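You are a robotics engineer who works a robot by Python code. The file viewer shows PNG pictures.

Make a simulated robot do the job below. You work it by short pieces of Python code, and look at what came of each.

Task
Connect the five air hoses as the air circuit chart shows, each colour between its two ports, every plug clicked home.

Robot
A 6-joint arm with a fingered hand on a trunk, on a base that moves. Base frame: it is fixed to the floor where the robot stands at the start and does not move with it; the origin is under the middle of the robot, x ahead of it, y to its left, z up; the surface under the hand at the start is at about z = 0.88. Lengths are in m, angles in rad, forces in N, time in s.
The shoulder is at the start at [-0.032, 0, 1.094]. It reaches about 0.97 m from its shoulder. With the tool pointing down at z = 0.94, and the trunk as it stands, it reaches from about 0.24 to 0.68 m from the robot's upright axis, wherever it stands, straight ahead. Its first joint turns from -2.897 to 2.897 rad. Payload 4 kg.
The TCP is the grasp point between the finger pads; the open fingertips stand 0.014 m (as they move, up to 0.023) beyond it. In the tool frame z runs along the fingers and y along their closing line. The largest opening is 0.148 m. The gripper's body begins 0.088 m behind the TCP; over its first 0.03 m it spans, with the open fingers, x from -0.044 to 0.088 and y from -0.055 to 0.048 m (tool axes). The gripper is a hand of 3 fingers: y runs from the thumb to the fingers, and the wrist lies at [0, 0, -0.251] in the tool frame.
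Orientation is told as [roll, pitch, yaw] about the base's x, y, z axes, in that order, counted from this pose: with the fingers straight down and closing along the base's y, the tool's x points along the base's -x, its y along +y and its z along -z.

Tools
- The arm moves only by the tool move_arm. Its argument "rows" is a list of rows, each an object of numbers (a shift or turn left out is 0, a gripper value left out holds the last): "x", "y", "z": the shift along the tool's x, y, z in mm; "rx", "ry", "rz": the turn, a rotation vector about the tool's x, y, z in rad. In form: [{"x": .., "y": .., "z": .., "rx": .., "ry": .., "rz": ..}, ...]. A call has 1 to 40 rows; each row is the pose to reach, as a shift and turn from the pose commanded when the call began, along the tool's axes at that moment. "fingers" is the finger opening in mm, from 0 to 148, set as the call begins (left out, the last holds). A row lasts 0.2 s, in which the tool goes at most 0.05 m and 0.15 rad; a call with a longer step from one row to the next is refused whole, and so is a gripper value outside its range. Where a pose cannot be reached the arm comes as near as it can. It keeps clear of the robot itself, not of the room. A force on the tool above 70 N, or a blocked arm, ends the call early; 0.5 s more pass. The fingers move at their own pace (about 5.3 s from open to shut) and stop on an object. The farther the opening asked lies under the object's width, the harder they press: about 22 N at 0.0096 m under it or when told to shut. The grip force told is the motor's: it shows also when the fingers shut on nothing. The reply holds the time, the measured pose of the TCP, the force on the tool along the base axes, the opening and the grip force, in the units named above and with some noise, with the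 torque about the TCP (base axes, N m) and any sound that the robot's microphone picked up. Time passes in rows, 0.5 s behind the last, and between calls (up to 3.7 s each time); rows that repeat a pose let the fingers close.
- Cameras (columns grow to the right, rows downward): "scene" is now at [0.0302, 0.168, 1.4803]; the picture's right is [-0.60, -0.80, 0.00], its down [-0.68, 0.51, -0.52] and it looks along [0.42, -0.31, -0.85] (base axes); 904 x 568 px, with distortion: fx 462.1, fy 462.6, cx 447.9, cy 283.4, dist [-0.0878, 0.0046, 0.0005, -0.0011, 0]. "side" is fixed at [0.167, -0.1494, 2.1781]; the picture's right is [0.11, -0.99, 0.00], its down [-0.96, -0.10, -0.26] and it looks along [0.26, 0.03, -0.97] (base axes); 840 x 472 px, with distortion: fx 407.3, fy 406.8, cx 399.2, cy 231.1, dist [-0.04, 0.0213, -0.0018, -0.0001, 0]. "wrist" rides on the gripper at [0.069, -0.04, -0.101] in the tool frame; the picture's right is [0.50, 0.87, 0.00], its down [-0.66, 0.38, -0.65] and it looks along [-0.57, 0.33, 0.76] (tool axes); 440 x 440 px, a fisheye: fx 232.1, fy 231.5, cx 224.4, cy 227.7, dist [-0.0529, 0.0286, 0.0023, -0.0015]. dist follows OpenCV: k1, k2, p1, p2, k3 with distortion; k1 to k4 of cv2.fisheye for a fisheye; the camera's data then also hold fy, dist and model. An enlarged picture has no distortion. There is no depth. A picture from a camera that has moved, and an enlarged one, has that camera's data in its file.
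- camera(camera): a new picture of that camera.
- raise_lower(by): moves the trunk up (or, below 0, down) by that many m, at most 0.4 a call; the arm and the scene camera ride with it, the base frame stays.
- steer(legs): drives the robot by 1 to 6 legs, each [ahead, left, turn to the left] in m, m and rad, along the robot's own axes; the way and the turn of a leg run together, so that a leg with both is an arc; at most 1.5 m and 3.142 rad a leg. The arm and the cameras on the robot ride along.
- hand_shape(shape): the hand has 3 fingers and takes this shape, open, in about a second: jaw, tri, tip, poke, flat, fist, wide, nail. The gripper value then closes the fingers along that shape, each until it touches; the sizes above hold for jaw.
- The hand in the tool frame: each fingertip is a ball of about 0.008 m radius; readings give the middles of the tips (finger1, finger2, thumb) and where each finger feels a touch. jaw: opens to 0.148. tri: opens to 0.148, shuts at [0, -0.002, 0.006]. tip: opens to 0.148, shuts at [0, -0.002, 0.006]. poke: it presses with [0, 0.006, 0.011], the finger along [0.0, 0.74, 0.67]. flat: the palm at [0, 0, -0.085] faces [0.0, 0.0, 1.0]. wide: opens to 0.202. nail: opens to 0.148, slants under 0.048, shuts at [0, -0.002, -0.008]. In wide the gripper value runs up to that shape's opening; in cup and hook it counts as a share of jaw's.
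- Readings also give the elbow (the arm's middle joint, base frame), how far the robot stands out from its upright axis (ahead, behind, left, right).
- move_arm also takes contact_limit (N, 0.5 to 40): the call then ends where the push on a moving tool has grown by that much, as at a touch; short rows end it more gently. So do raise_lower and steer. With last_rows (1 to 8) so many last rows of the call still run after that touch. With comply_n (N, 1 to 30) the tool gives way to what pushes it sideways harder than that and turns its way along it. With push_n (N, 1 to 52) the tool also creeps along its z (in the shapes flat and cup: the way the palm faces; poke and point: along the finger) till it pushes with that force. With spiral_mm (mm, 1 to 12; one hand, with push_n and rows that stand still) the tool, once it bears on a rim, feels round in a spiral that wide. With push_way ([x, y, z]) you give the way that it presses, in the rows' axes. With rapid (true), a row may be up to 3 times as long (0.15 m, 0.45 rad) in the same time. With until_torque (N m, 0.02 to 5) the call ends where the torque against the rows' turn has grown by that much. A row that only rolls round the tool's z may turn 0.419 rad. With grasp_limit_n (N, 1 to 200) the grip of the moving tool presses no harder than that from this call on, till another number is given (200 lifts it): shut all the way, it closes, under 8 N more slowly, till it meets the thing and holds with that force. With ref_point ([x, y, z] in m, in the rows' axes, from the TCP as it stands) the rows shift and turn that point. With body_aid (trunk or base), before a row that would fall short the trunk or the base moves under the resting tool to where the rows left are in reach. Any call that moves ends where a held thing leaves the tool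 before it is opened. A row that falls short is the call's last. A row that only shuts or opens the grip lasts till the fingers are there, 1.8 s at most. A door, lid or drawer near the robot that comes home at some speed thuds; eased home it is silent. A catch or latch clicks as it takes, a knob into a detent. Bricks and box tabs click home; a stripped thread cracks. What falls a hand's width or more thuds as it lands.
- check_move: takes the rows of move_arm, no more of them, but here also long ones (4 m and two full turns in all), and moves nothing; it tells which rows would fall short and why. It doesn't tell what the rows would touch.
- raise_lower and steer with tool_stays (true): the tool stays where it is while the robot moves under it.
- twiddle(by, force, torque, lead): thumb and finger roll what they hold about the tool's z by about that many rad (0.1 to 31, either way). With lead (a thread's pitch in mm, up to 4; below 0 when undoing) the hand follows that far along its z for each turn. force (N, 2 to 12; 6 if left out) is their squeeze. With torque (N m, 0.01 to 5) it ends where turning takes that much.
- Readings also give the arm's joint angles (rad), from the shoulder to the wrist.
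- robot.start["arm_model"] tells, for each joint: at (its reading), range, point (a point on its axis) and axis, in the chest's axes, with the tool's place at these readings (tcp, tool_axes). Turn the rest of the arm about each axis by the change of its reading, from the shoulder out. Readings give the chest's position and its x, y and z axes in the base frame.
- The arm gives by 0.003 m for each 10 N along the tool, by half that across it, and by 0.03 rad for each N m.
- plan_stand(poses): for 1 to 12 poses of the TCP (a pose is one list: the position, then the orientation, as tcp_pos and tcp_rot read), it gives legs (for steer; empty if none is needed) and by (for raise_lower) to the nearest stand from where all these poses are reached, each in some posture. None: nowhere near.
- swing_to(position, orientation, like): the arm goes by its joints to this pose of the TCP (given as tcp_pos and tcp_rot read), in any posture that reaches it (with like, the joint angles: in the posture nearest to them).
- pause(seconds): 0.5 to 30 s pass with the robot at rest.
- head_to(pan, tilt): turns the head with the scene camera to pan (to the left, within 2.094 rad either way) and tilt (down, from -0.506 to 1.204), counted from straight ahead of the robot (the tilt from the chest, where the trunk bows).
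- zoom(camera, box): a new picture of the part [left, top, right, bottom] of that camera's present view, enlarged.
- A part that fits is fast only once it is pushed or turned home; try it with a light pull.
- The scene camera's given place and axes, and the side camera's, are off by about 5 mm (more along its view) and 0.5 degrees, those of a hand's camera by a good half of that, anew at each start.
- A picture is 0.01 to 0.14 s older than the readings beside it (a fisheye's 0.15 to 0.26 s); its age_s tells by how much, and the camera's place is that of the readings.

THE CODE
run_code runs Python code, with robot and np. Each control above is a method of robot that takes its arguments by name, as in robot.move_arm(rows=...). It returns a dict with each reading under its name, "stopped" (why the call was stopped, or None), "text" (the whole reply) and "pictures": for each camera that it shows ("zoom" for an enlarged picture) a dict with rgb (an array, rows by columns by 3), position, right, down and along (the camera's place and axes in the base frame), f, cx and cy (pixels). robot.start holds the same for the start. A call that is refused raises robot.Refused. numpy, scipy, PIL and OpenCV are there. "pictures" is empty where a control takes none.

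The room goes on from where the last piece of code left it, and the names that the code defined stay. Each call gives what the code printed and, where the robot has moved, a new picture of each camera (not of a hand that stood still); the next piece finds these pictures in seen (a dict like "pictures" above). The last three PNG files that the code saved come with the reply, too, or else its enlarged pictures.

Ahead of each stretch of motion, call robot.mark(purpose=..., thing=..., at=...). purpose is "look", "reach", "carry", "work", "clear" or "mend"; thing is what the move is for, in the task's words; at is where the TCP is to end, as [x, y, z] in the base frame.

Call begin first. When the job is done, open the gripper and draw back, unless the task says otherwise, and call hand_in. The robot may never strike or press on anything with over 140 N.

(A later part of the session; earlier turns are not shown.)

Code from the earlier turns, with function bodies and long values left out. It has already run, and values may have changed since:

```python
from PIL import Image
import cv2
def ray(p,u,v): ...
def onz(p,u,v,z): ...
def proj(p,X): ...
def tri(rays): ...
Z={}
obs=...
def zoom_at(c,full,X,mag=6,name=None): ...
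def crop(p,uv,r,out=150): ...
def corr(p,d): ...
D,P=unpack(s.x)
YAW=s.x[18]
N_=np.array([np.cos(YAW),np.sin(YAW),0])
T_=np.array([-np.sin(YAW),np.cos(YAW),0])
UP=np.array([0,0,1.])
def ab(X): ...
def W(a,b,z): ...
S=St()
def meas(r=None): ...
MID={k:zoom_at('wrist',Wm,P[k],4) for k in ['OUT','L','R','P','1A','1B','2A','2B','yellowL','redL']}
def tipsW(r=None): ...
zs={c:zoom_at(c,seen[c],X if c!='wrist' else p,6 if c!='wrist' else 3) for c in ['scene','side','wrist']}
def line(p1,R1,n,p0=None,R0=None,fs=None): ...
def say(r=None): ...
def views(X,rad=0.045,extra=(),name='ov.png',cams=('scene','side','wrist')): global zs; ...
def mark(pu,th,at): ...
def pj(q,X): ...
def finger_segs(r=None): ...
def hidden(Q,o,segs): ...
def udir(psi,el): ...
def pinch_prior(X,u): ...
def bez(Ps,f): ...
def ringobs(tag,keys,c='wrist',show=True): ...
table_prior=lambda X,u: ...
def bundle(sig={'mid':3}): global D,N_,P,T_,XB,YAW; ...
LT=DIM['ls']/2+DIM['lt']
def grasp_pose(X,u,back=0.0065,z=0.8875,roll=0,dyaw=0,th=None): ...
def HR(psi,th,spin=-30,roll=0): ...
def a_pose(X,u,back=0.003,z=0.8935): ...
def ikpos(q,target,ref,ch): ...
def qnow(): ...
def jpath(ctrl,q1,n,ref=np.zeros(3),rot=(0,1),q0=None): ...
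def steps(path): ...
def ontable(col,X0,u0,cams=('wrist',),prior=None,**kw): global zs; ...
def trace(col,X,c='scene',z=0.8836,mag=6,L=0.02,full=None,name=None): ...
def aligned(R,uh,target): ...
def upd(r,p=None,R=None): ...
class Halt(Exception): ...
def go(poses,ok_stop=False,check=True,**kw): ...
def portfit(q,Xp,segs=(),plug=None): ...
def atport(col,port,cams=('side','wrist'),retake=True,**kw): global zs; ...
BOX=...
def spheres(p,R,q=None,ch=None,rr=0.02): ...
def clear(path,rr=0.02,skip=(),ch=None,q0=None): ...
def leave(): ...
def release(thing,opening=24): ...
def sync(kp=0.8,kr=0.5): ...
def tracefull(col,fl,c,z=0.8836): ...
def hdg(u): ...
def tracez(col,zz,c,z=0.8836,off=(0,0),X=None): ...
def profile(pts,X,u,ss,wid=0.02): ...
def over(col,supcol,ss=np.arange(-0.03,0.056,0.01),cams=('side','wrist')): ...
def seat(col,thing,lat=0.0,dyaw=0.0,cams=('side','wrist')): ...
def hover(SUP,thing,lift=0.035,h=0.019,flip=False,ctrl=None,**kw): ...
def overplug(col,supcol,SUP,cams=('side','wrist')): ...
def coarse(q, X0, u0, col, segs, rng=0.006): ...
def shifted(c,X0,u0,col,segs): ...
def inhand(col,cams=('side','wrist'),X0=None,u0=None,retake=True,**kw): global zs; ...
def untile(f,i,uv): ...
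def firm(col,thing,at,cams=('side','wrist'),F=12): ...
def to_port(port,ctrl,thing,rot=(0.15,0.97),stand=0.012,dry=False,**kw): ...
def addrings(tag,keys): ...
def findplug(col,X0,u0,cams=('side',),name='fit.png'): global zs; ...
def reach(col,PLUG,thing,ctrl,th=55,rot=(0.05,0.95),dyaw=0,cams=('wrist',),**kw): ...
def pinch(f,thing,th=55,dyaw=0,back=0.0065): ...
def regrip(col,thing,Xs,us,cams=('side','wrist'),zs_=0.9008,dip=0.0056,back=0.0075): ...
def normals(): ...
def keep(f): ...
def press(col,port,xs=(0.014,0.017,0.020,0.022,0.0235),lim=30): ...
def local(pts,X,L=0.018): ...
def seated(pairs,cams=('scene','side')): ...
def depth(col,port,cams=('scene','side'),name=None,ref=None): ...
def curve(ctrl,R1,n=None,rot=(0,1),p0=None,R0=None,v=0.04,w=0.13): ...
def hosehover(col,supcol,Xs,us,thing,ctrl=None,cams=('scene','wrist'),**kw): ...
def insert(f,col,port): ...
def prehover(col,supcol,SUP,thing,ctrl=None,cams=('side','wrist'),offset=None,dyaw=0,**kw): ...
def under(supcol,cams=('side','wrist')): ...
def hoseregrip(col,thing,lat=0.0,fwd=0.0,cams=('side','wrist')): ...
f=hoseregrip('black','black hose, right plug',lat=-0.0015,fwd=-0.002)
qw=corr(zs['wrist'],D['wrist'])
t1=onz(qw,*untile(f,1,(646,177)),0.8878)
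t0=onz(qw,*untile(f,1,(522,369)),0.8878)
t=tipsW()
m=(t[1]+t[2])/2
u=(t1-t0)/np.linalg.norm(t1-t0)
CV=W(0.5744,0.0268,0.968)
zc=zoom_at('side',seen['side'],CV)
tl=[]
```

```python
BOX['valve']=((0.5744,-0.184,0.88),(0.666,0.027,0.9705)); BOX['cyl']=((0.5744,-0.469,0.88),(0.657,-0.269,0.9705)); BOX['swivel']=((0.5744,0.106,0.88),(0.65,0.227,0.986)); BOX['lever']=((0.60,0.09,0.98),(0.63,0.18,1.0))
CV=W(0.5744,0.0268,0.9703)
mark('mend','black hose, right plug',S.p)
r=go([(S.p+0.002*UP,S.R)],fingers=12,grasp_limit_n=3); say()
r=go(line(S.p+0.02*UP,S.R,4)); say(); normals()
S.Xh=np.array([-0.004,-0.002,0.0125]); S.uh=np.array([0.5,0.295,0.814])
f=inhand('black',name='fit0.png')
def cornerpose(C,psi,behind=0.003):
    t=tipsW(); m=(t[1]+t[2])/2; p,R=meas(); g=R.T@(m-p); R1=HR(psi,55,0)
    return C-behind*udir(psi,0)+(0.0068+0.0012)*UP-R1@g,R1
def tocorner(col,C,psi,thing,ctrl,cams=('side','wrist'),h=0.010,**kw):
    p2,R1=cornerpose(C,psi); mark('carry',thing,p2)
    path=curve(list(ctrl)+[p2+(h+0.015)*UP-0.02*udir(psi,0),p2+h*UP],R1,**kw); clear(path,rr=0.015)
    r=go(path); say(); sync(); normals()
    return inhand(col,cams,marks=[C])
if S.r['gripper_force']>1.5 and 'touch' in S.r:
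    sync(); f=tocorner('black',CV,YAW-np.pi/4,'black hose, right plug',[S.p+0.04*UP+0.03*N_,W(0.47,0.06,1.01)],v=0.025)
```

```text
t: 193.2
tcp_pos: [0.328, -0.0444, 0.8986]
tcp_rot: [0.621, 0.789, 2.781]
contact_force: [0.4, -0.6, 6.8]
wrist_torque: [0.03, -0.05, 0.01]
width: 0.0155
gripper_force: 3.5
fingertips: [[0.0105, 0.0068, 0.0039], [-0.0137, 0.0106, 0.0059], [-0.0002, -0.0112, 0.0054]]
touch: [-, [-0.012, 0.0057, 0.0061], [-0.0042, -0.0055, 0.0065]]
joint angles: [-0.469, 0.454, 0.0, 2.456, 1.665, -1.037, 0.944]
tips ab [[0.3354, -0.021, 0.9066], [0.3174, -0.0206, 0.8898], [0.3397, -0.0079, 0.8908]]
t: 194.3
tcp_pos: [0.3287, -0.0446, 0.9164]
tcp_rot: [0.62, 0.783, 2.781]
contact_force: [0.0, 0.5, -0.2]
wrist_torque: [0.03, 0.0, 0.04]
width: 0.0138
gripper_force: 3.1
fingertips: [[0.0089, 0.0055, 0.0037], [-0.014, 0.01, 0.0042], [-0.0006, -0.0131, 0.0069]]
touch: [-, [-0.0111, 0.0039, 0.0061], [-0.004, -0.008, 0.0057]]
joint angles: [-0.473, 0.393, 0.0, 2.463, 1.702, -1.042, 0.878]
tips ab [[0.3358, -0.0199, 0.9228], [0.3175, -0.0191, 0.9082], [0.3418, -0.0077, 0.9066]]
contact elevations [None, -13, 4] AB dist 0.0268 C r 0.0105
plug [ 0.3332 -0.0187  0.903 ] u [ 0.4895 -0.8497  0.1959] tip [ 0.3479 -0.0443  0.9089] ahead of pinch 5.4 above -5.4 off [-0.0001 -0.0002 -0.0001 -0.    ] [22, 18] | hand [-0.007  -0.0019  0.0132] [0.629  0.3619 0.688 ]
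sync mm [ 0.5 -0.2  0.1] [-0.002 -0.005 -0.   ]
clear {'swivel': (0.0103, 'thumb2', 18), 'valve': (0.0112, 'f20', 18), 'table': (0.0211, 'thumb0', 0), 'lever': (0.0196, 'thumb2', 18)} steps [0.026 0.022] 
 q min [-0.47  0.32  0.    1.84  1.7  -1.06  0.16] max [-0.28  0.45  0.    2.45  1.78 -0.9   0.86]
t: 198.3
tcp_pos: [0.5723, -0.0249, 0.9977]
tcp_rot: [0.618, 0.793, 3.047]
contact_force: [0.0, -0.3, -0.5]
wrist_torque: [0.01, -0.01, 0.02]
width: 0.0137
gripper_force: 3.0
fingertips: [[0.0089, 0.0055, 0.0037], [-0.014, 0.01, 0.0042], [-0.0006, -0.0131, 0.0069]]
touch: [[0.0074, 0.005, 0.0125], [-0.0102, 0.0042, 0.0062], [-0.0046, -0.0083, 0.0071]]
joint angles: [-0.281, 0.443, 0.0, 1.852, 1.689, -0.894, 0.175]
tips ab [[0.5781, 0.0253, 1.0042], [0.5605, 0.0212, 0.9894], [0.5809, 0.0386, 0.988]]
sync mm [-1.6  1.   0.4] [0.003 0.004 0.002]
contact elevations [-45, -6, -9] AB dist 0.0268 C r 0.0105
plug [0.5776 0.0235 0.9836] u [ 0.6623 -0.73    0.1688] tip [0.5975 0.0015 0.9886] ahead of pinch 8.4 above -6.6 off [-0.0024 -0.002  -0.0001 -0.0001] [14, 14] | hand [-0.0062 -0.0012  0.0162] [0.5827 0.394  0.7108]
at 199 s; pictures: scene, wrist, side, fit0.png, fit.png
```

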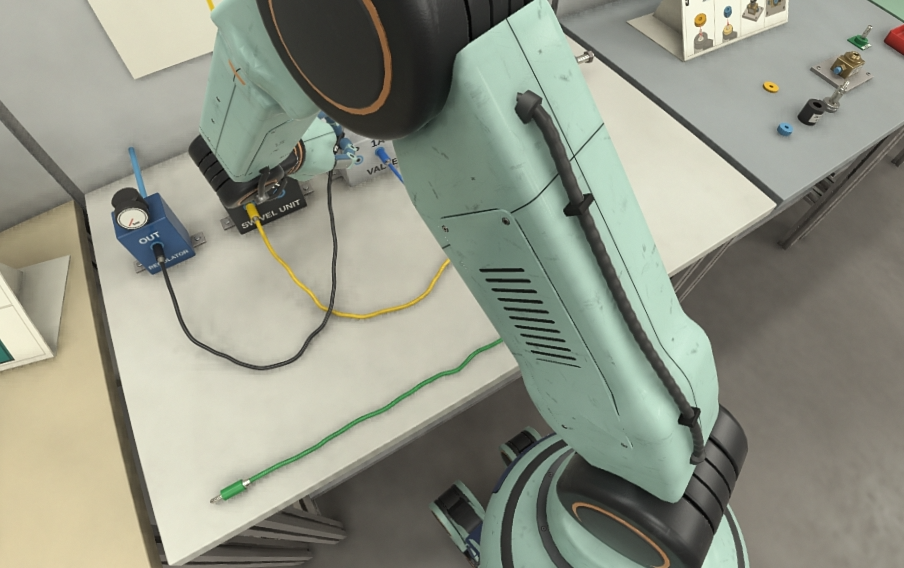

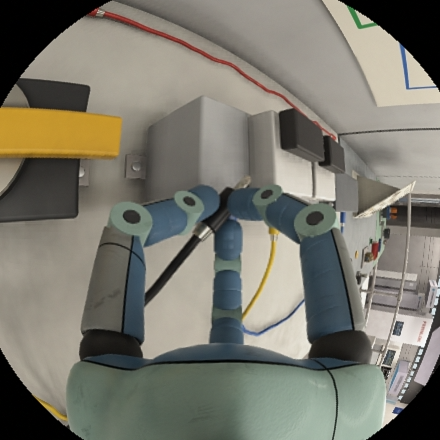

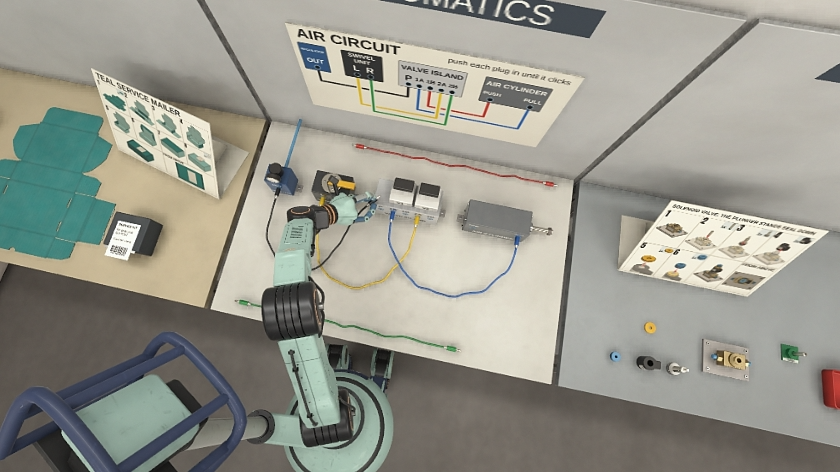

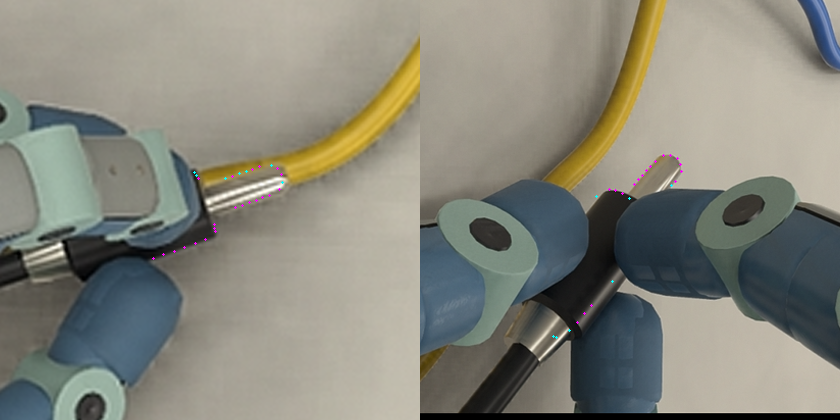

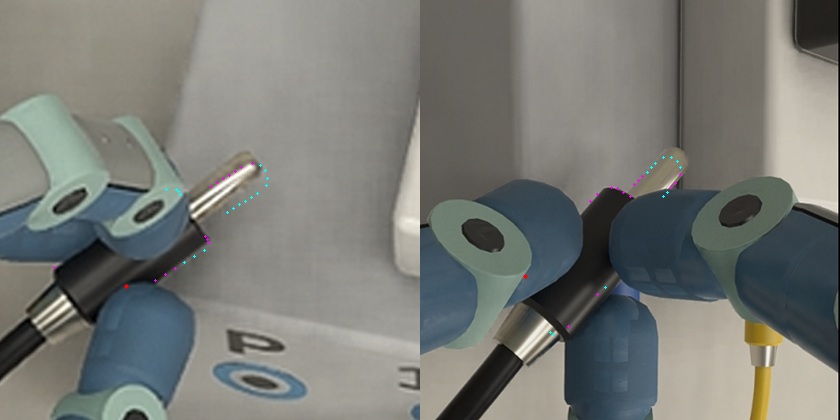

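```python
import inspect
say(); normals(); print([np.round(ab(t),4).tolist() for t in tipsW()])
for c in ('scene','side','wrist'):
    Image.fromarray(robot.camera(camera=c)['pictures'][c]['rgb']).save(c+'.png')
```

```text
t: 198.3
tcp_pos: [0.5723, -0.0249, 0.9977]
tcp_rot: [0.618, 0.793, 3.047]
contact_force: [0.0, -0.3, -0.5]
wrist_torque: [0.01, -0.01, 0.02]
width: 0.0137
gripper_force: 3.0
fingertips: [[0.0089, 0.0055, 0.0037], [-0.014, 0.01, 0.0042], [-0.0006, -0.0131, 0.0069]]
touch: [[0.0074, 0.005, 0.0125], [-0.0102, 0.0042, 0.0062], [-0.0046, -0.0083, 0.0071]]
joint angles: [-0.281, 0.443, 0.0, 1.852, 1.689, -0.894, 0.175]
tips ab [[0.5781, 0.0253, 1.0042], [0.5605, 0.0212, 0.9894], [0.5809, 0.0386, 0.988]]
contact elevations [-45, -6, -9] AB dist 0.0268 C r 0.0105
[[0.5781, 0.0253, 1.0042], [0.5605, 0.0212, 0.9894], [0.5809, 0.0386, 0.988]]
at 203 s; pictures: scene.png, side.png, wrist.png
```

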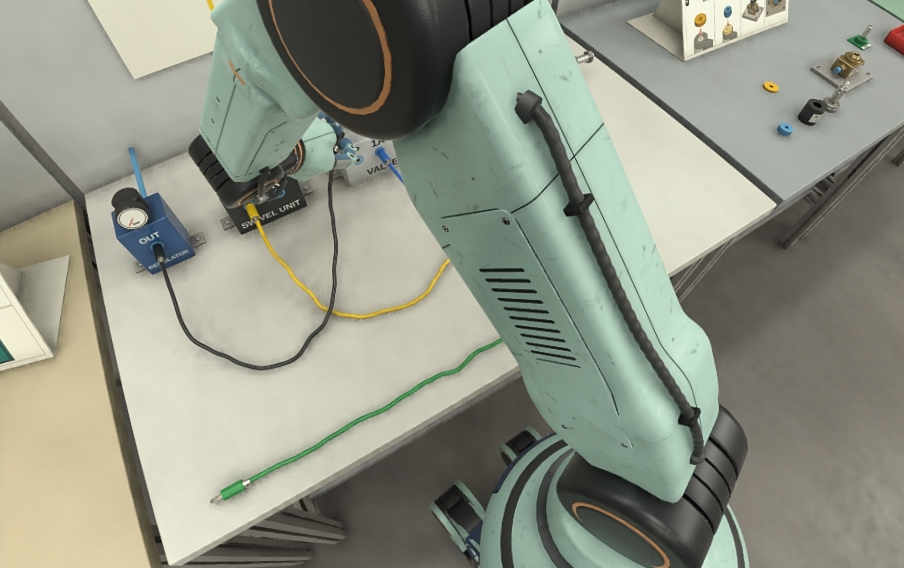

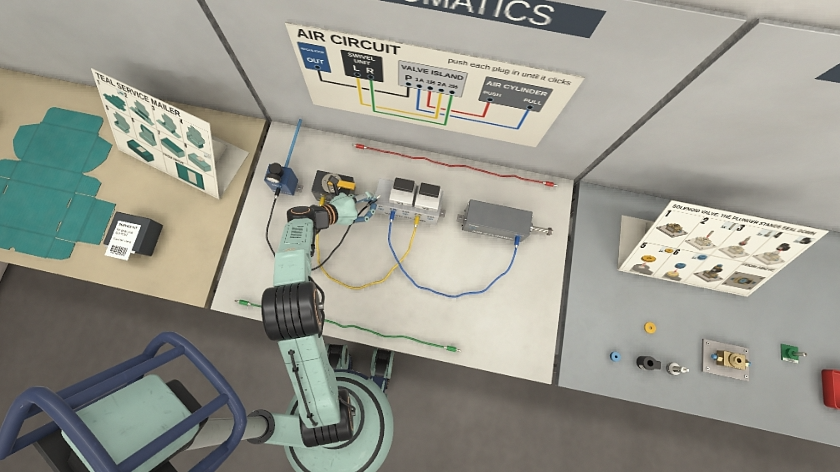

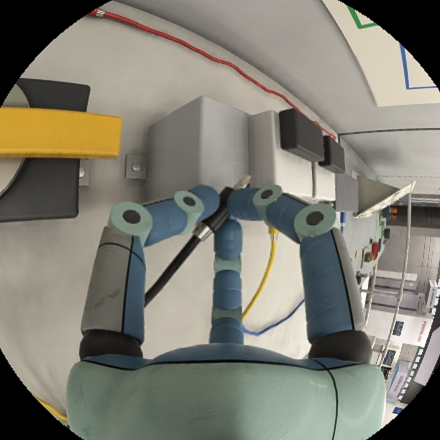

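```python
th_='black hose, second plug'
p2,R1=cornerpose(CV,YAW-np.pi/4); print(ab(p2),ab(S.p))
p3=p2-0.003*UP
mark('work',th_,p3)
r=go(line(p3,R1,4,fs=[0.35,0.65,0.87,1]),ok_stop=True); say(); normals()
views(CV+0.007*UP,rad=0.04,extra=[CV],cams=('scene','side','wrist'))
```

```text
[0.5736 0.0309 0.9873] [0.5723 0.0317 0.9976]
t: 204.2
tcp_pos: [0.5746, -0.0261, 0.9878]
tcp_rot: [0.619, 0.794, 3.05]
contact_force: [1.9, 1.2, 6.3]
wrist_torque: [-0.06, -0.05, 0.0]
width: 0.0139
gripper_force: 2.6
fingertips: [[0.0097, 0.0063, 0.0049], [-0.0118, 0.01, 0.0049], [0.0001, -0.0132, 0.0058]]
touch: [[0.0078, 0.0054, 0.0127], [-0.0102, 0.0036, 0.0045], [-0.0027, -0.0084, 0.006]]
joint angles: [-0.278, 0.466, 0.0, 1.854, 1.663, -0.89, 0.209]
tips ab [[0.5815, 0.023, 0.9945], [0.5649, 0.0198, 0.9807], [0.5832, 0.0383, 0.9792]]
contact elevations [-50, -11, -2] AB dist 0.0261 C r 0.0116
at 204 s; pictures: scene, wrist, side, ov.png
```

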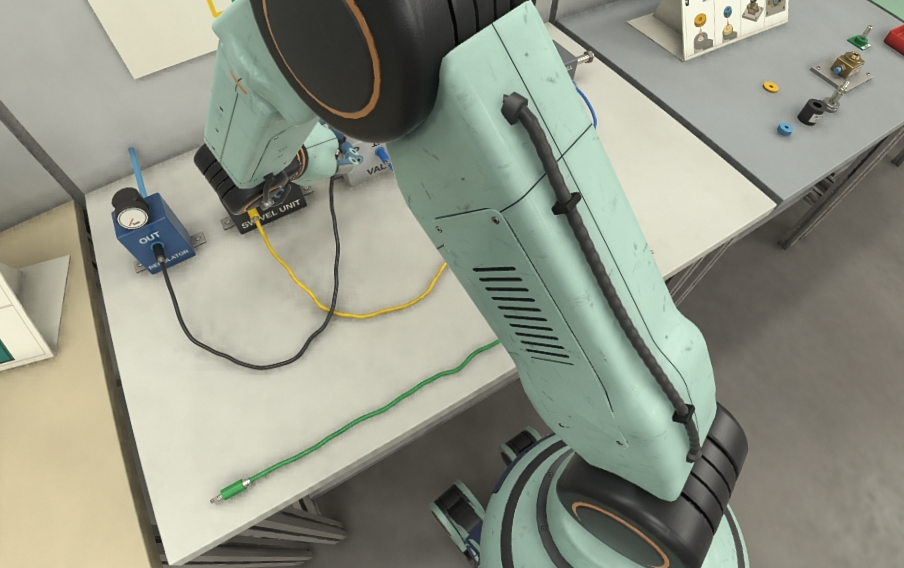

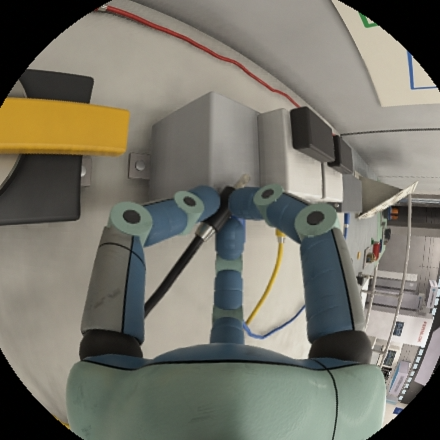

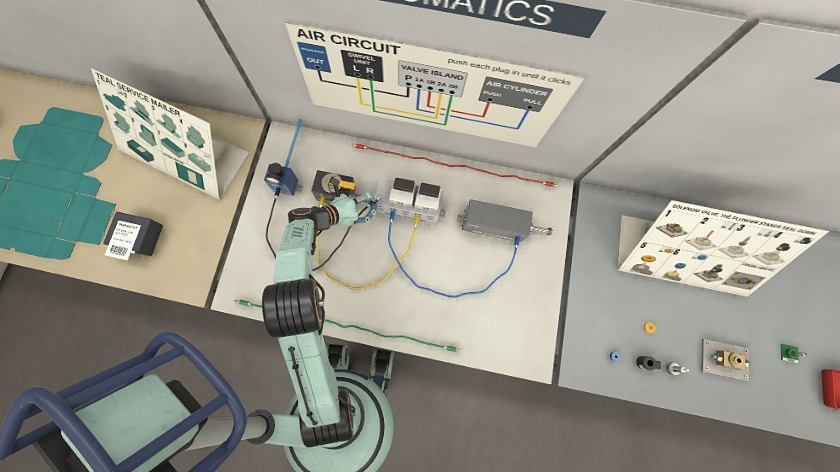

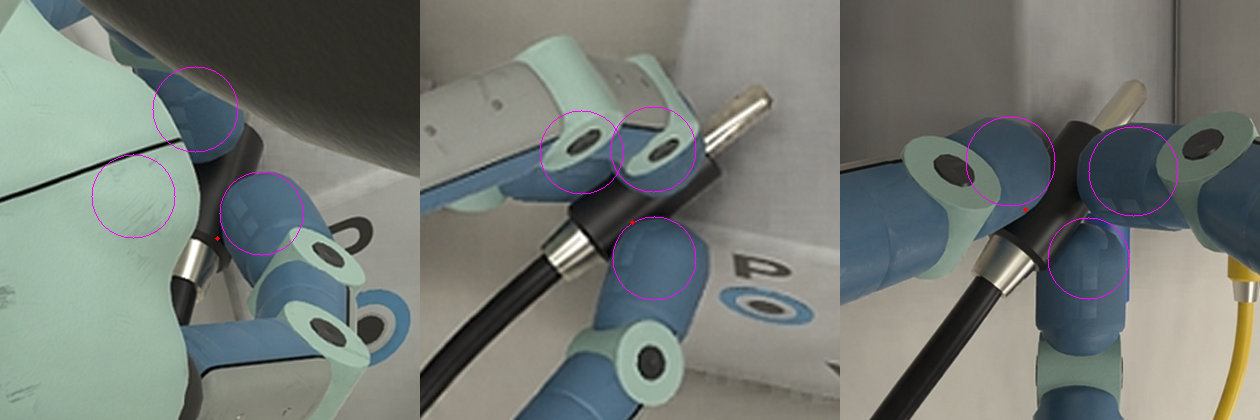

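```python
Xh0,uh0=S.Xh.copy(),S.uh.copy()
f=inhand('black',('side','wrist'),marks=[CV])
```

```text
plug [0.5788 0.0224 0.976 ] u [ 0.5499 -0.7786 -0.3023] tip [ 0.5954 -0.0011  0.9669] ahead of pinch 9.0 above -1.2 off [-0.0029 -0.0003 -0.      0.    ] [9, 12] | hand [-0.0053  0.0004  0.0142] [0.1658 0.2894 0.9428]
at 204 s; pictures: fit.png
```

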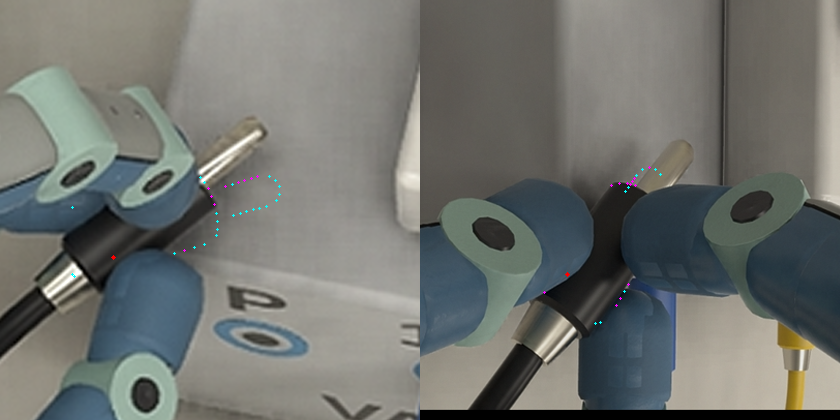

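```python
S.Xh,S.uh=Xh0,uh0
def clicks(f,cams,pts):
    out=[]
    for ps in pts:
        X,e=tri([ray(corr(zs[c],D[c]),*untile(f,i,uv)) for i,(c,uv) in enumerate(zip(cams,ps))]); out.append(X); print(ab(X),np.round(e,4))
    return out
Xs_=clicks(f,('side','wrist'),[((262,128),(683,147)),((203,180),(640,195)),((85,260),(563,312)),((48,292),(530,352))])
u_=Xs_[0]-Xs_[3]; print(np.linalg.norm(u_),ab(u_/np.linalg.norm(u_)))
```

```text
[0.6    0.0058 0.9816] [0.0009 0.0009]
[0.5895 0.0148 0.978 ] [0. 0.]
[0.5687 0.0335 0.9771] [0.0009 0.0009]
[0.5617 0.0393 0.9749] [0.0008 0.0008]
0.05128566987392983 [ 0.7458 -0.6532  0.1304]
at 204 s; pictures: none, as the robot has not moved
```

```python
p3=S.p.copy(); p3[2]=0.9806; p3=p3-0.0007*N_
mark('work',th_,p3)
r=go(line(p3,S.R,3,fs=[0.5,0.85,1]),fingers=18,ok_stop=True); say(); normals()
views(CV+0.007*UP,rad=0.04,extra=[CV],cams=('scene','side','wrist'))
```

```text
t: 205.4
tcp_pos: [0.5737, -0.0262, 0.9807]
tcp_rot: [0.617, 0.792, 3.047]
contact_force: [-0.9, 0.1, 1.9]
wrist_torque: [-0.03, -0.01, -0.01]
width: 0.0178
gripper_force: 0.0
fingertips: [[0.0116, 0.0077, 0.0046], [-0.0128, 0.0116, 0.0055], [0.0006, -0.0152, 0.0058]]
touch: [[0.0085, 0.0038, 0.0097], -, -]
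joint angles: [-0.278, 0.473, 0.0, 1.857, 1.658, -0.888, 0.22]
tips ab [[0.5812, 0.0218, 0.9895], [0.563, 0.018, 0.9732], [0.5835, 0.0398, 0.9716]]
contact elevations [-70, None, None] AB dist 0.03 C r 0.0139
at 206 s; pictures: scene, wrist, side, ov.png
```

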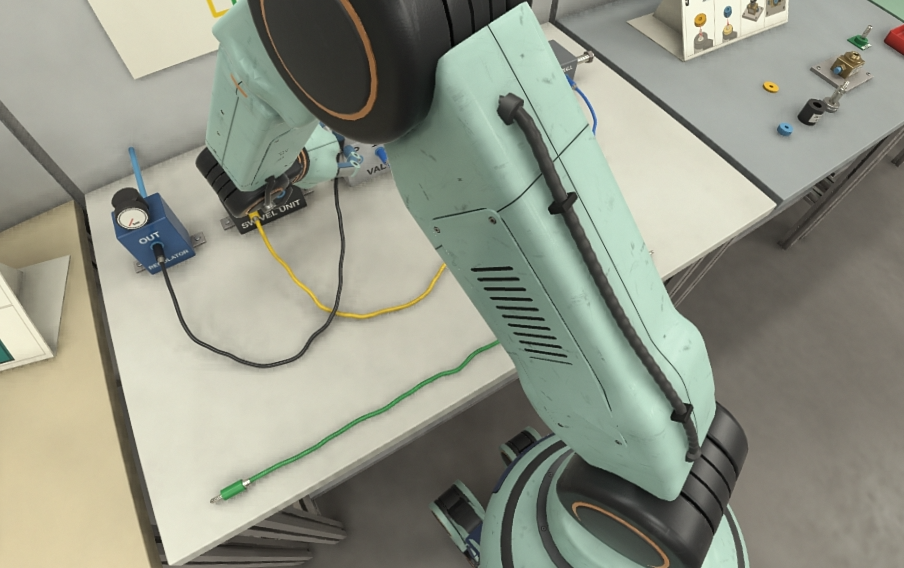

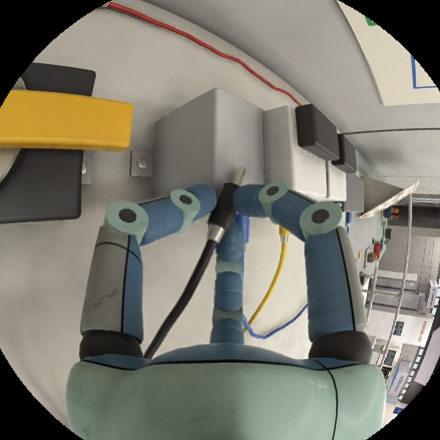

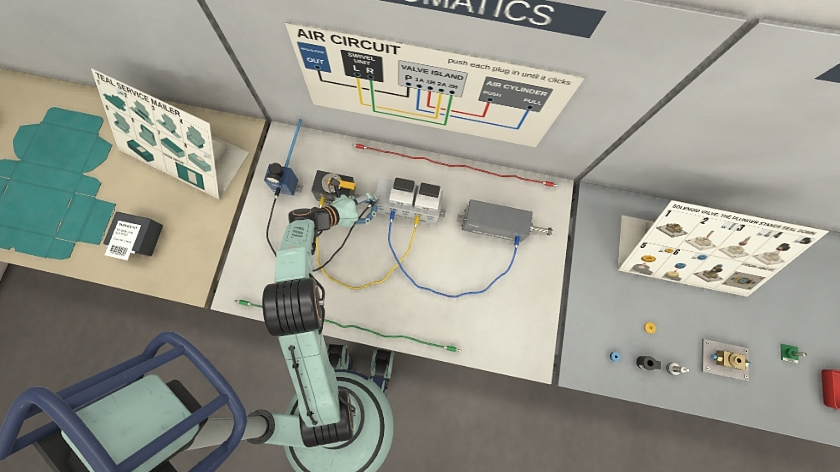

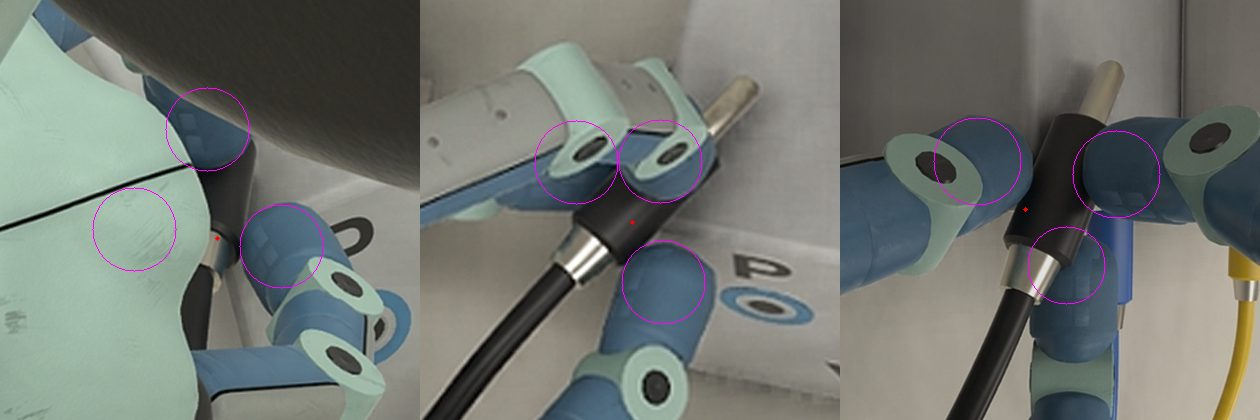

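```python
def vclicks(X,rad,cams_all,cams,pts):
    out=[]
    for ps in pts:
        rs=[]
        for c,uv in zip(cams,ps):
            i=cams_all.index(c); q=corr(zs[c],D[c]); s=q['f']/((X-q['position'])@q['along']); t,M=crop(zs[c],proj(q,X),rad*s,420)
            w=(np.array([uv[0]-420*i,uv[1]])-M[:,2])/M[0,0]; rs.append(ray(q,*w))
        Y,e=tri(rs); out.append(Y); print(ab(Y),np.round(e,4))
    out=np.array(out); c0=out.mean(0); u=np.linalg.svd(out-c0)[2][0]; u*=np.sign(u@(out[0]-out[-1])); print('u',ab(u))
    lf=np.cross(UP,u); lf/=np.linalg.norm(lf); up=np.cross(u,lf); Xc=(out[1]+out[2])/2; Xc=c0+((Xc-c0)@u)*u
    for t in tipsW(): d=t-Xc; print(' tip along/left/up mm',np.round(np.array([d@u,d@lf,d@up])*1e3,1))
    return Xc,u
Xc,u_=vclicks(CV+0.007*UP,0.04,('scene','side','wrist'),('side','wrist'),[((752,82),(1110,65)),((700,143),(1086,122)),((595,240),(1038,250)),((565,276),(1020,292))])
p,R=meas(); print(ab(R@(np.array(S.r['touch'][0])-S.r['fingertips'][0])))
```

```text
[0.604  0.0098 0.9776] [0.0004 0.0004]
[0.5911 0.0167 0.977 ] [0.0006 0.0006]
[0.5669 0.0317 0.9789] [0.0003 0.0003]
[0.5591 0.0356 0.9781] [0.0005 0.0005]
u [ 0.8628 -0.5051 -0.0222]
 tip along/left/up mm [ 2.8 -1.  11.6]
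 tip along/left/up mm [-10.6 -13.4  -5. ]
 tip along/left/up mm [-3.9 15.7 -6.4]
[ 0.0024  0.0002 -0.0067]
at 206 s; pictures: none, as the robot has not moved
```

```python
r=go([(S.p,S.R)],fingers=0,grasp_limit_n=12); say(); normals()
ft=np.array(r['fingertips'])
if np.linalg.norm(ft[0,:2])>0.009 and r['gripper_force']>8:
    mark('carry',th_,P['P']-0.05*N_)
    r=go(line(S.p+0.008*UP-0.018*udir(YAW-np.radians(25),0),S.R,3)); say(); normals()
p,R=meas(); Xv=p+R@np.array([0.001,0.0008,0.016]); views(Xv,rad=0.04)
```

```text
t: 207.1
tcp_pos: [0.5737, -0.0252, 0.983]
tcp_rot: [0.619, 0.794, 3.049]
contact_force: [0.5, -1.6, 2.8]
mean force: [0.04, -0.22, 1.63]
wrist_torque: [-0.03, -0.08, -0.01]
width: 0.0143
gripper_force: 12.3
fingertips: [[0.0121, 0.0057, 0.005], [-0.0129, 0.0087, 0.0038], [-0.0004, -0.0111, 0.0044]]
touch: [[0.009, 0.0048, 0.0107], [-0.0086, 0.0066, 0.003], [-0.0004, -0.0059, 0.0053]]
joint angles: [-0.278, 0.473, 0.0, 1.857, 1.656, -0.89, 0.222]
tips ab [[0.5825, 0.0242, 0.9911], [0.563, 0.0223, 0.9752], [0.5802, 0.0382, 0.9757]]
contact elevations [-63, 33, 18] AB dist 0.0234 C r 0.0134
t: 208.2
tcp_pos: [0.5577, -0.017, 0.9888]
tcp_rot: [0.618, 0.792, 3.049]
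contact_force: [-0.2, -0.3, -0.2]
wrist_torque: [-0.01, -0.03, 0.03]
width: 0.0138
gripper_force: 11.5
fingertips: [[0.0098, 0.0054, 0.0035], [-0.0129, 0.0087, 0.0038], [-0.0004, -0.0111, 0.0044]]
touch: [[0.0054, 0.004, 0.0072], [-0.0073, 0.0064, 0.0026], [0.0001, -0.0063, 0.0056]]
joint angles: [-0.305, 0.44, 0.0, 1.899, 1.669, -0.906, 0.234]
tips ab [[0.5634, 0.0319, 0.996], [0.5463, 0.0289, 0.981], [0.5635, 0.0448, 0.9815]]
contact elevations [-80, 37, 19] AB dist 0.0234 C r 0.0112
at 209 s; pictures: scene, wrist, side, ov.png
```

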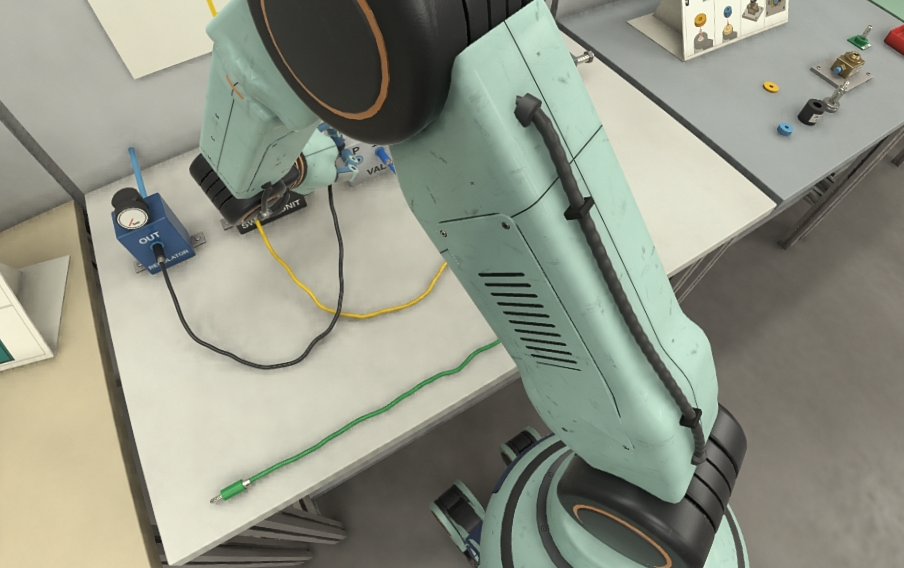

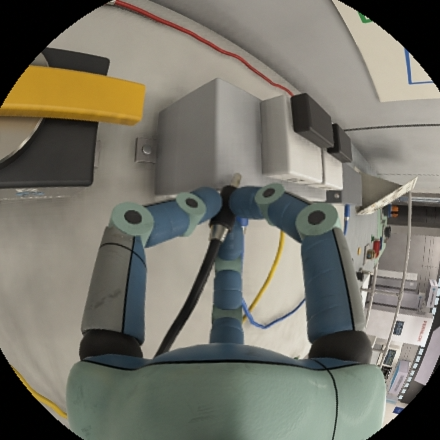

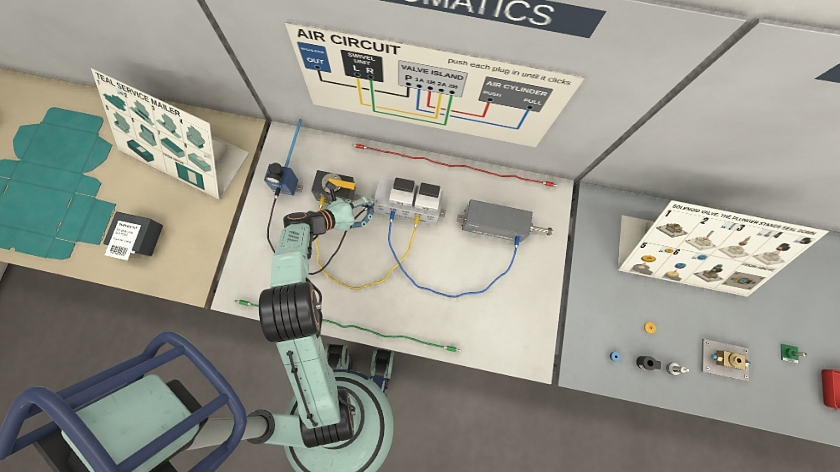

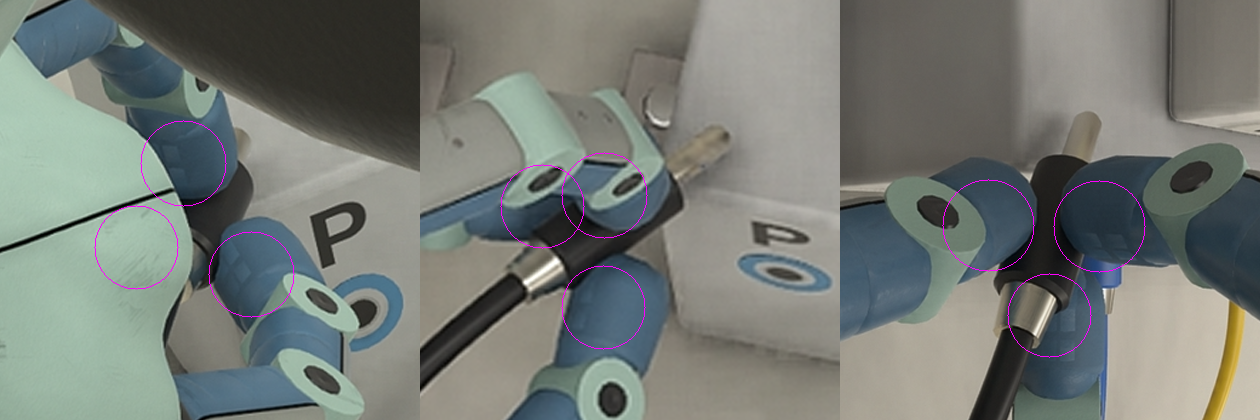

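```python
sync()
p,R=meas(); Xv=p+R@np.array([0.001,0.0008,0.016]); views(Xv,rad=0.04)
f=inhand('black',('side','wrist'),X0=p+R@np.array([0.000,0.0008,0.010]),u0=R@np.array([0.30,0.30,0.905]))
```

```text
sync mm [ 0.1 -0.2  0.2] [0.004 0.004 0.   ]
plug [0.5619 0.0312 0.9832] u [ 0.7967 -0.5768 -0.1805] tip [0.5859 0.0138 0.9778] ahead of pinch 8.5 above 3.5 off [-0.0005 -0.0006  0.     -0.    ] [28, 28] | hand [-0.0003  0.0014  0.0103] [0.4285 0.0738 0.9005]
at 211 s; pictures: ov.png, fit.png
```

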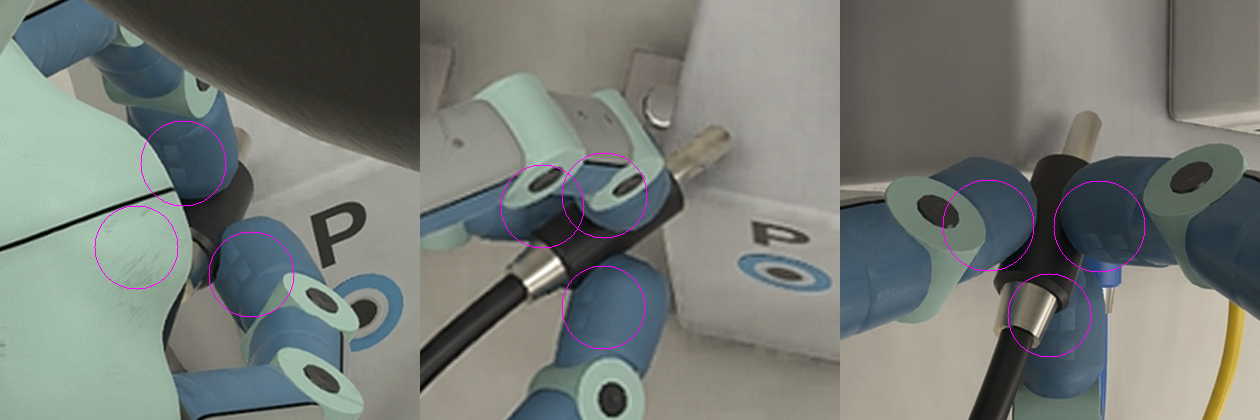

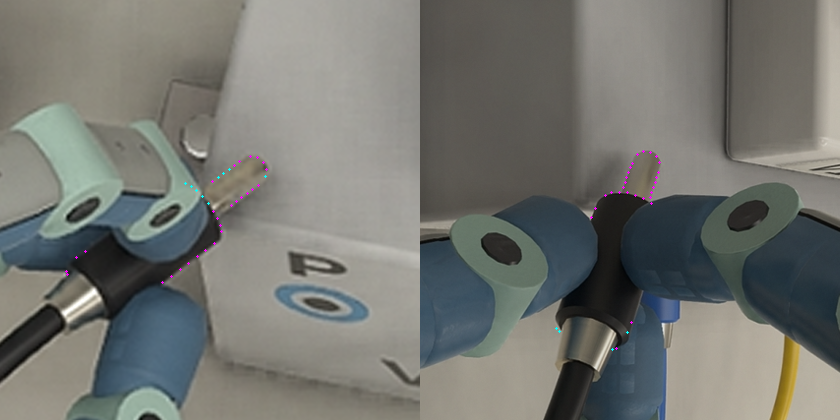

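```python
rc=robot.camera(camera='wrist'); print([k for k in rc]); print(rc['text'][:600])
p,R=meas()
for i in range(4):
    w=robot.camera(camera='wrist')['pictures']['wrist']; print(np.round(ab(np.array(w['position'])-(p+R@np.array([0.069,-0.04,-0.101])))*1e3,1),w.get('age_s'),np.round(R.T@np.array(w['along']),3))
```

```text
['stopped', 'text', 'taken', 'pictures']
taken
[ 0.  -0.7  1.1] 0.195 [-0.566  0.327  0.757]
[ 0.  -0.7  1.1] 0.195 [-0.566  0.327  0.757]
[ 0.  -0.7  1.1] 0.195 [-0.566  0.327  0.757]
[ 0.  -0.7  1.1] 0.195 [-0.566  0.327  0.757]
at 211 s; pictures: none, as the robot has not moved
```

```python
def tipclear(path):
    out=[]
    for p,R in path:
        d=[]
        for s_,r_ in ((LT,0.0033),(0.0137,0.0068),(-0.0137,0.0068)):
            c=ab(p+R@(S.Xh+s_*S.uh))
            d+=[np.linalg.norm(np.maximum(0,np.maximum(np.array(lo)-c,c-np.array(hi))))-r_ for lo,hi in BOX.values()]
        out.append(round(min(d)*1e3,1))
    print('plug clearance mm',out); return min(out)
ctrl=[S.p+0.006*UP-0.05*N_]
path=to_port('P',ctrl,th_,rot=(0.1,0.95),dry=True)
if tipclear(path)>3.5:
    to_port('P',ctrl,th_,rot=(0.1,0.95)); normals()
    f=atport('black','P',cams=('side','wrist'))
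```

```text
clear {'swivel': (0.0193, 'thumb2', 0), 'valve': (0.0169, 'thumb0', 0)} steps [0.019 0.123] 
 q min [-0.32  0.35  0.    1.91  0.3  -1.01  0.24] max [-0.03  0.45  0.    2.39  1.67 -0.86  1.01]
plug clearance mm [np.float64(4.3), np.float64(6.4), np.float64(17.7), np.float64(28.1), np.float64(31.8), np.float64(27.1), np.float64(18.0), np.float64(11.7), np.float64(9.1), np.float64(8.7)]
clear {'swivel': (0.0193, 'thumb2', 0), 'valve': (0.0169, 'thumb0', 0)} steps [0.019 0.123] 
 q min [-0.32  0.35  0.    1.91  0.3  -1.01  0.24] max [-0.03  0.45  0.    2.39  1.67 -0.86  1.01]
t: 213.6
tcp_pos: [0.5202, -0.0454, 0.9395]
tcp_rot: [0.821, 0.91, -2.454]
contact_force: [0.0, -0.1, -0.3]
wrist_torque: [0.01, -0.04, -0.04]
width: 0.0138
gripper_force: 12.2
fingertips: [[0.0098, 0.0054, 0.0035], [-0.0113, 0.0091, 0.0048], [-0.0004, -0.0111, 0.0044]]
touch: [[0.0057, 0.0041, 0.0085], [-0.008, 0.006, 0.003], [-0.0002, -0.0056, 0.0055]]
joint angles: [-0.031, 0.445, 0.0, 2.391, 0.307, -0.998, 0.998]
tips ab [[0.5299, 0.0053, 0.9482], [0.5222, -0.0074, 0.9327], [0.5251, 0.0154, 0.9324]]
sync mm [-0.9  1.8  0.8] [ 0.    -0.006 -0.001]
contact elevations [-64, 24, 23] AB dist 0.023 C r 0.0112
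side ring offset mm [-0.08 -0.31  0.11] 51
wrist ring offset mm [-0.08  0.76 -0.14] 60
tip-port mm [-14.3  -6.4  -5.8] u [ 0.9383 -0.3086 -0.1563] sd [0.0002 0.0002 0.0005 0.0089 0.0176] [15, 7] off [-0. -0. -0. -0.]
at 214 s; pictures: scene, wrist, side, fit.png
```

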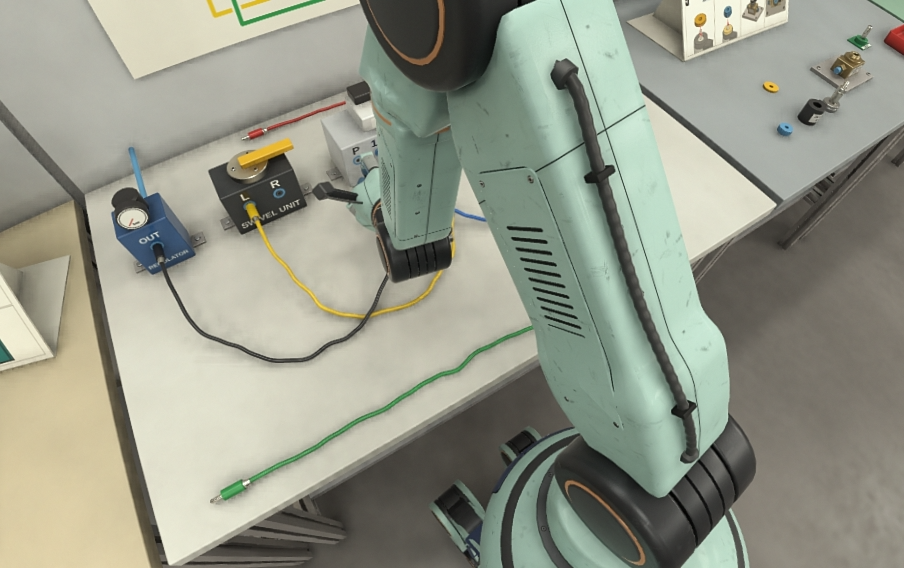

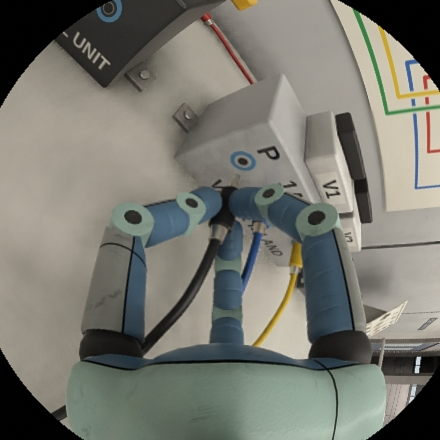

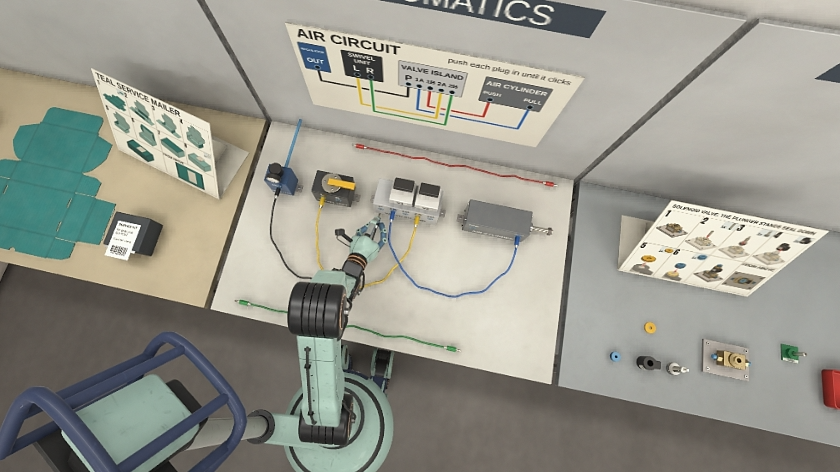

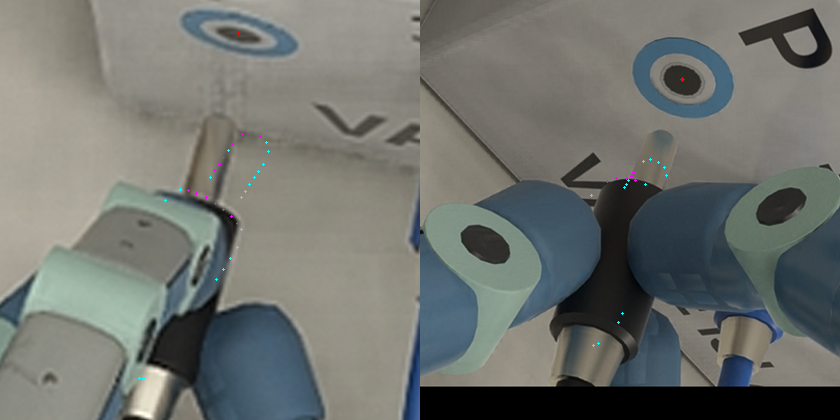

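```python
def pclicks(f,pts):
    out=[]
    for ps in pts:
        X,e=tri([ray(q,*untile(f,i,uv)) for i,(q,uv) in enumerate(zip(f['vw'],ps))]); out.append(X); print(ab(X),np.round(e,4))
    return np.array(out)
Y=pclicks(f,[((219,117),(663,134)),((166,368),(596,335))])
u_=Y[0]-Y[1]; print(np.linalg.norm(u_)); u_/=np.linalg.norm(u_); print(ab(u_),ab(Y[0]-P['P']))
p,R=meas(); print('prev',S.Xh,S.uh); S.Xh=R.T@(Y[0]-LT*u_-p); S.uh=R.T@u_; print(S.Xh,S.uh)
f=atport('black','P',cams=('side','wrist'))
```

```text
[0.5605 0.0018 0.9349] [0.0003 0.0003]
[0.5189 0.001  0.9345] [0.0006 0.0006]
0.04153551435802652
[0.9997 0.02   0.0101] [-0.014   0.0001  0.    ]
prev [-0.0003  0.0014  0.0103] [0.4285 0.0738 0.9005]
[-0.0025  0.0029  0.0101] [0.4499 0.0612 0.891 ]
side ring offset mm [-0.1  -0.21  0.22] 56
wrist ring offset mm [-0.1   0.76 -0.15] 60
tip-port mm [-13.5  -0.4  -2.5] u [ 0.9964 -0.0331 -0.0782] sd [0.0001 0.0002 0.0002 0.0093 0.0097] [25, 15] off [-0.  0.  0. -0.]
at 214 s; pictures: fit.png
```

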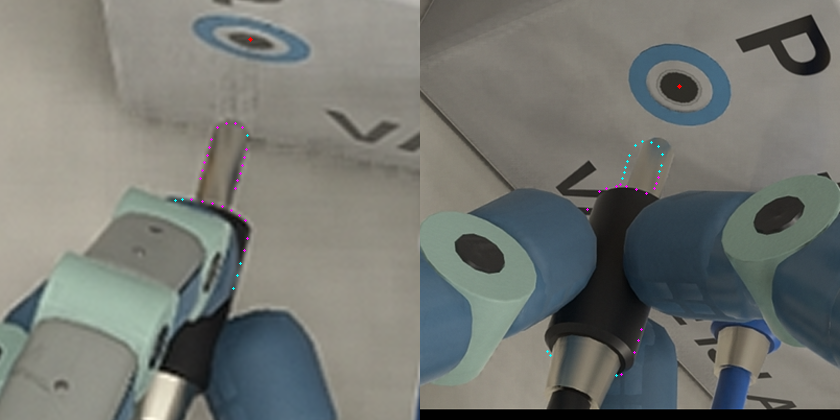

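```python
f={'tip':P['P']+W(-0.0137,-0.0001,-0.0005),'u':N_.copy()}; f['X']=f['tip']-LT*N_; keep(f)
insert(f,'black','P')
depth('black','P',cams=('side','wrist'),name='fit.png')
```

```text
hand [-0.0024  0.0024  0.0104] [0.4334 0.0745 0.8981]
entered [-4.3, 1.7, 1.3] None depth 0.007047289658775903
t: 217.1
tcp_pos: [0.553, -0.0492, 0.94]
tcp_rot: [0.822, 0.91, -2.455]
contact_force: [-18.6, 1.2, 2.8]
wrist_torque: [-0.05, -0.12, -0.02]
width: 0.0147
gripper_force: 22.4
fingertips: [[0.0076, 0.0051, 0.0031], [-0.0121, 0.0091, 0.0046], [-0.0004, -0.0111, 0.0044]]
touch: [[0.0055, 0.005, 0.0097], [-0.0086, 0.0059, 0.0034], [-0.0019, -0.0066, 0.0046]]
joint angles: [-0.019, 0.475, 0.0, 2.283, 0.312, -0.922, 0.972]
heard: snap
tips ab [[0.5616, 0.0041, 0.947], [0.5547, -0.0082, 0.9326], [0.5581, 0.0149, 0.9329]]
depth 0.019128028866110234
pull [ 3.2739  0.4261 -0.8   ] depth 0.017475957471868905 None
P gap mm -0.1 [-13.6  -0.1   0.1] [0, 4]
at 218 s; pictures: scene, wrist, side, fit.png
```

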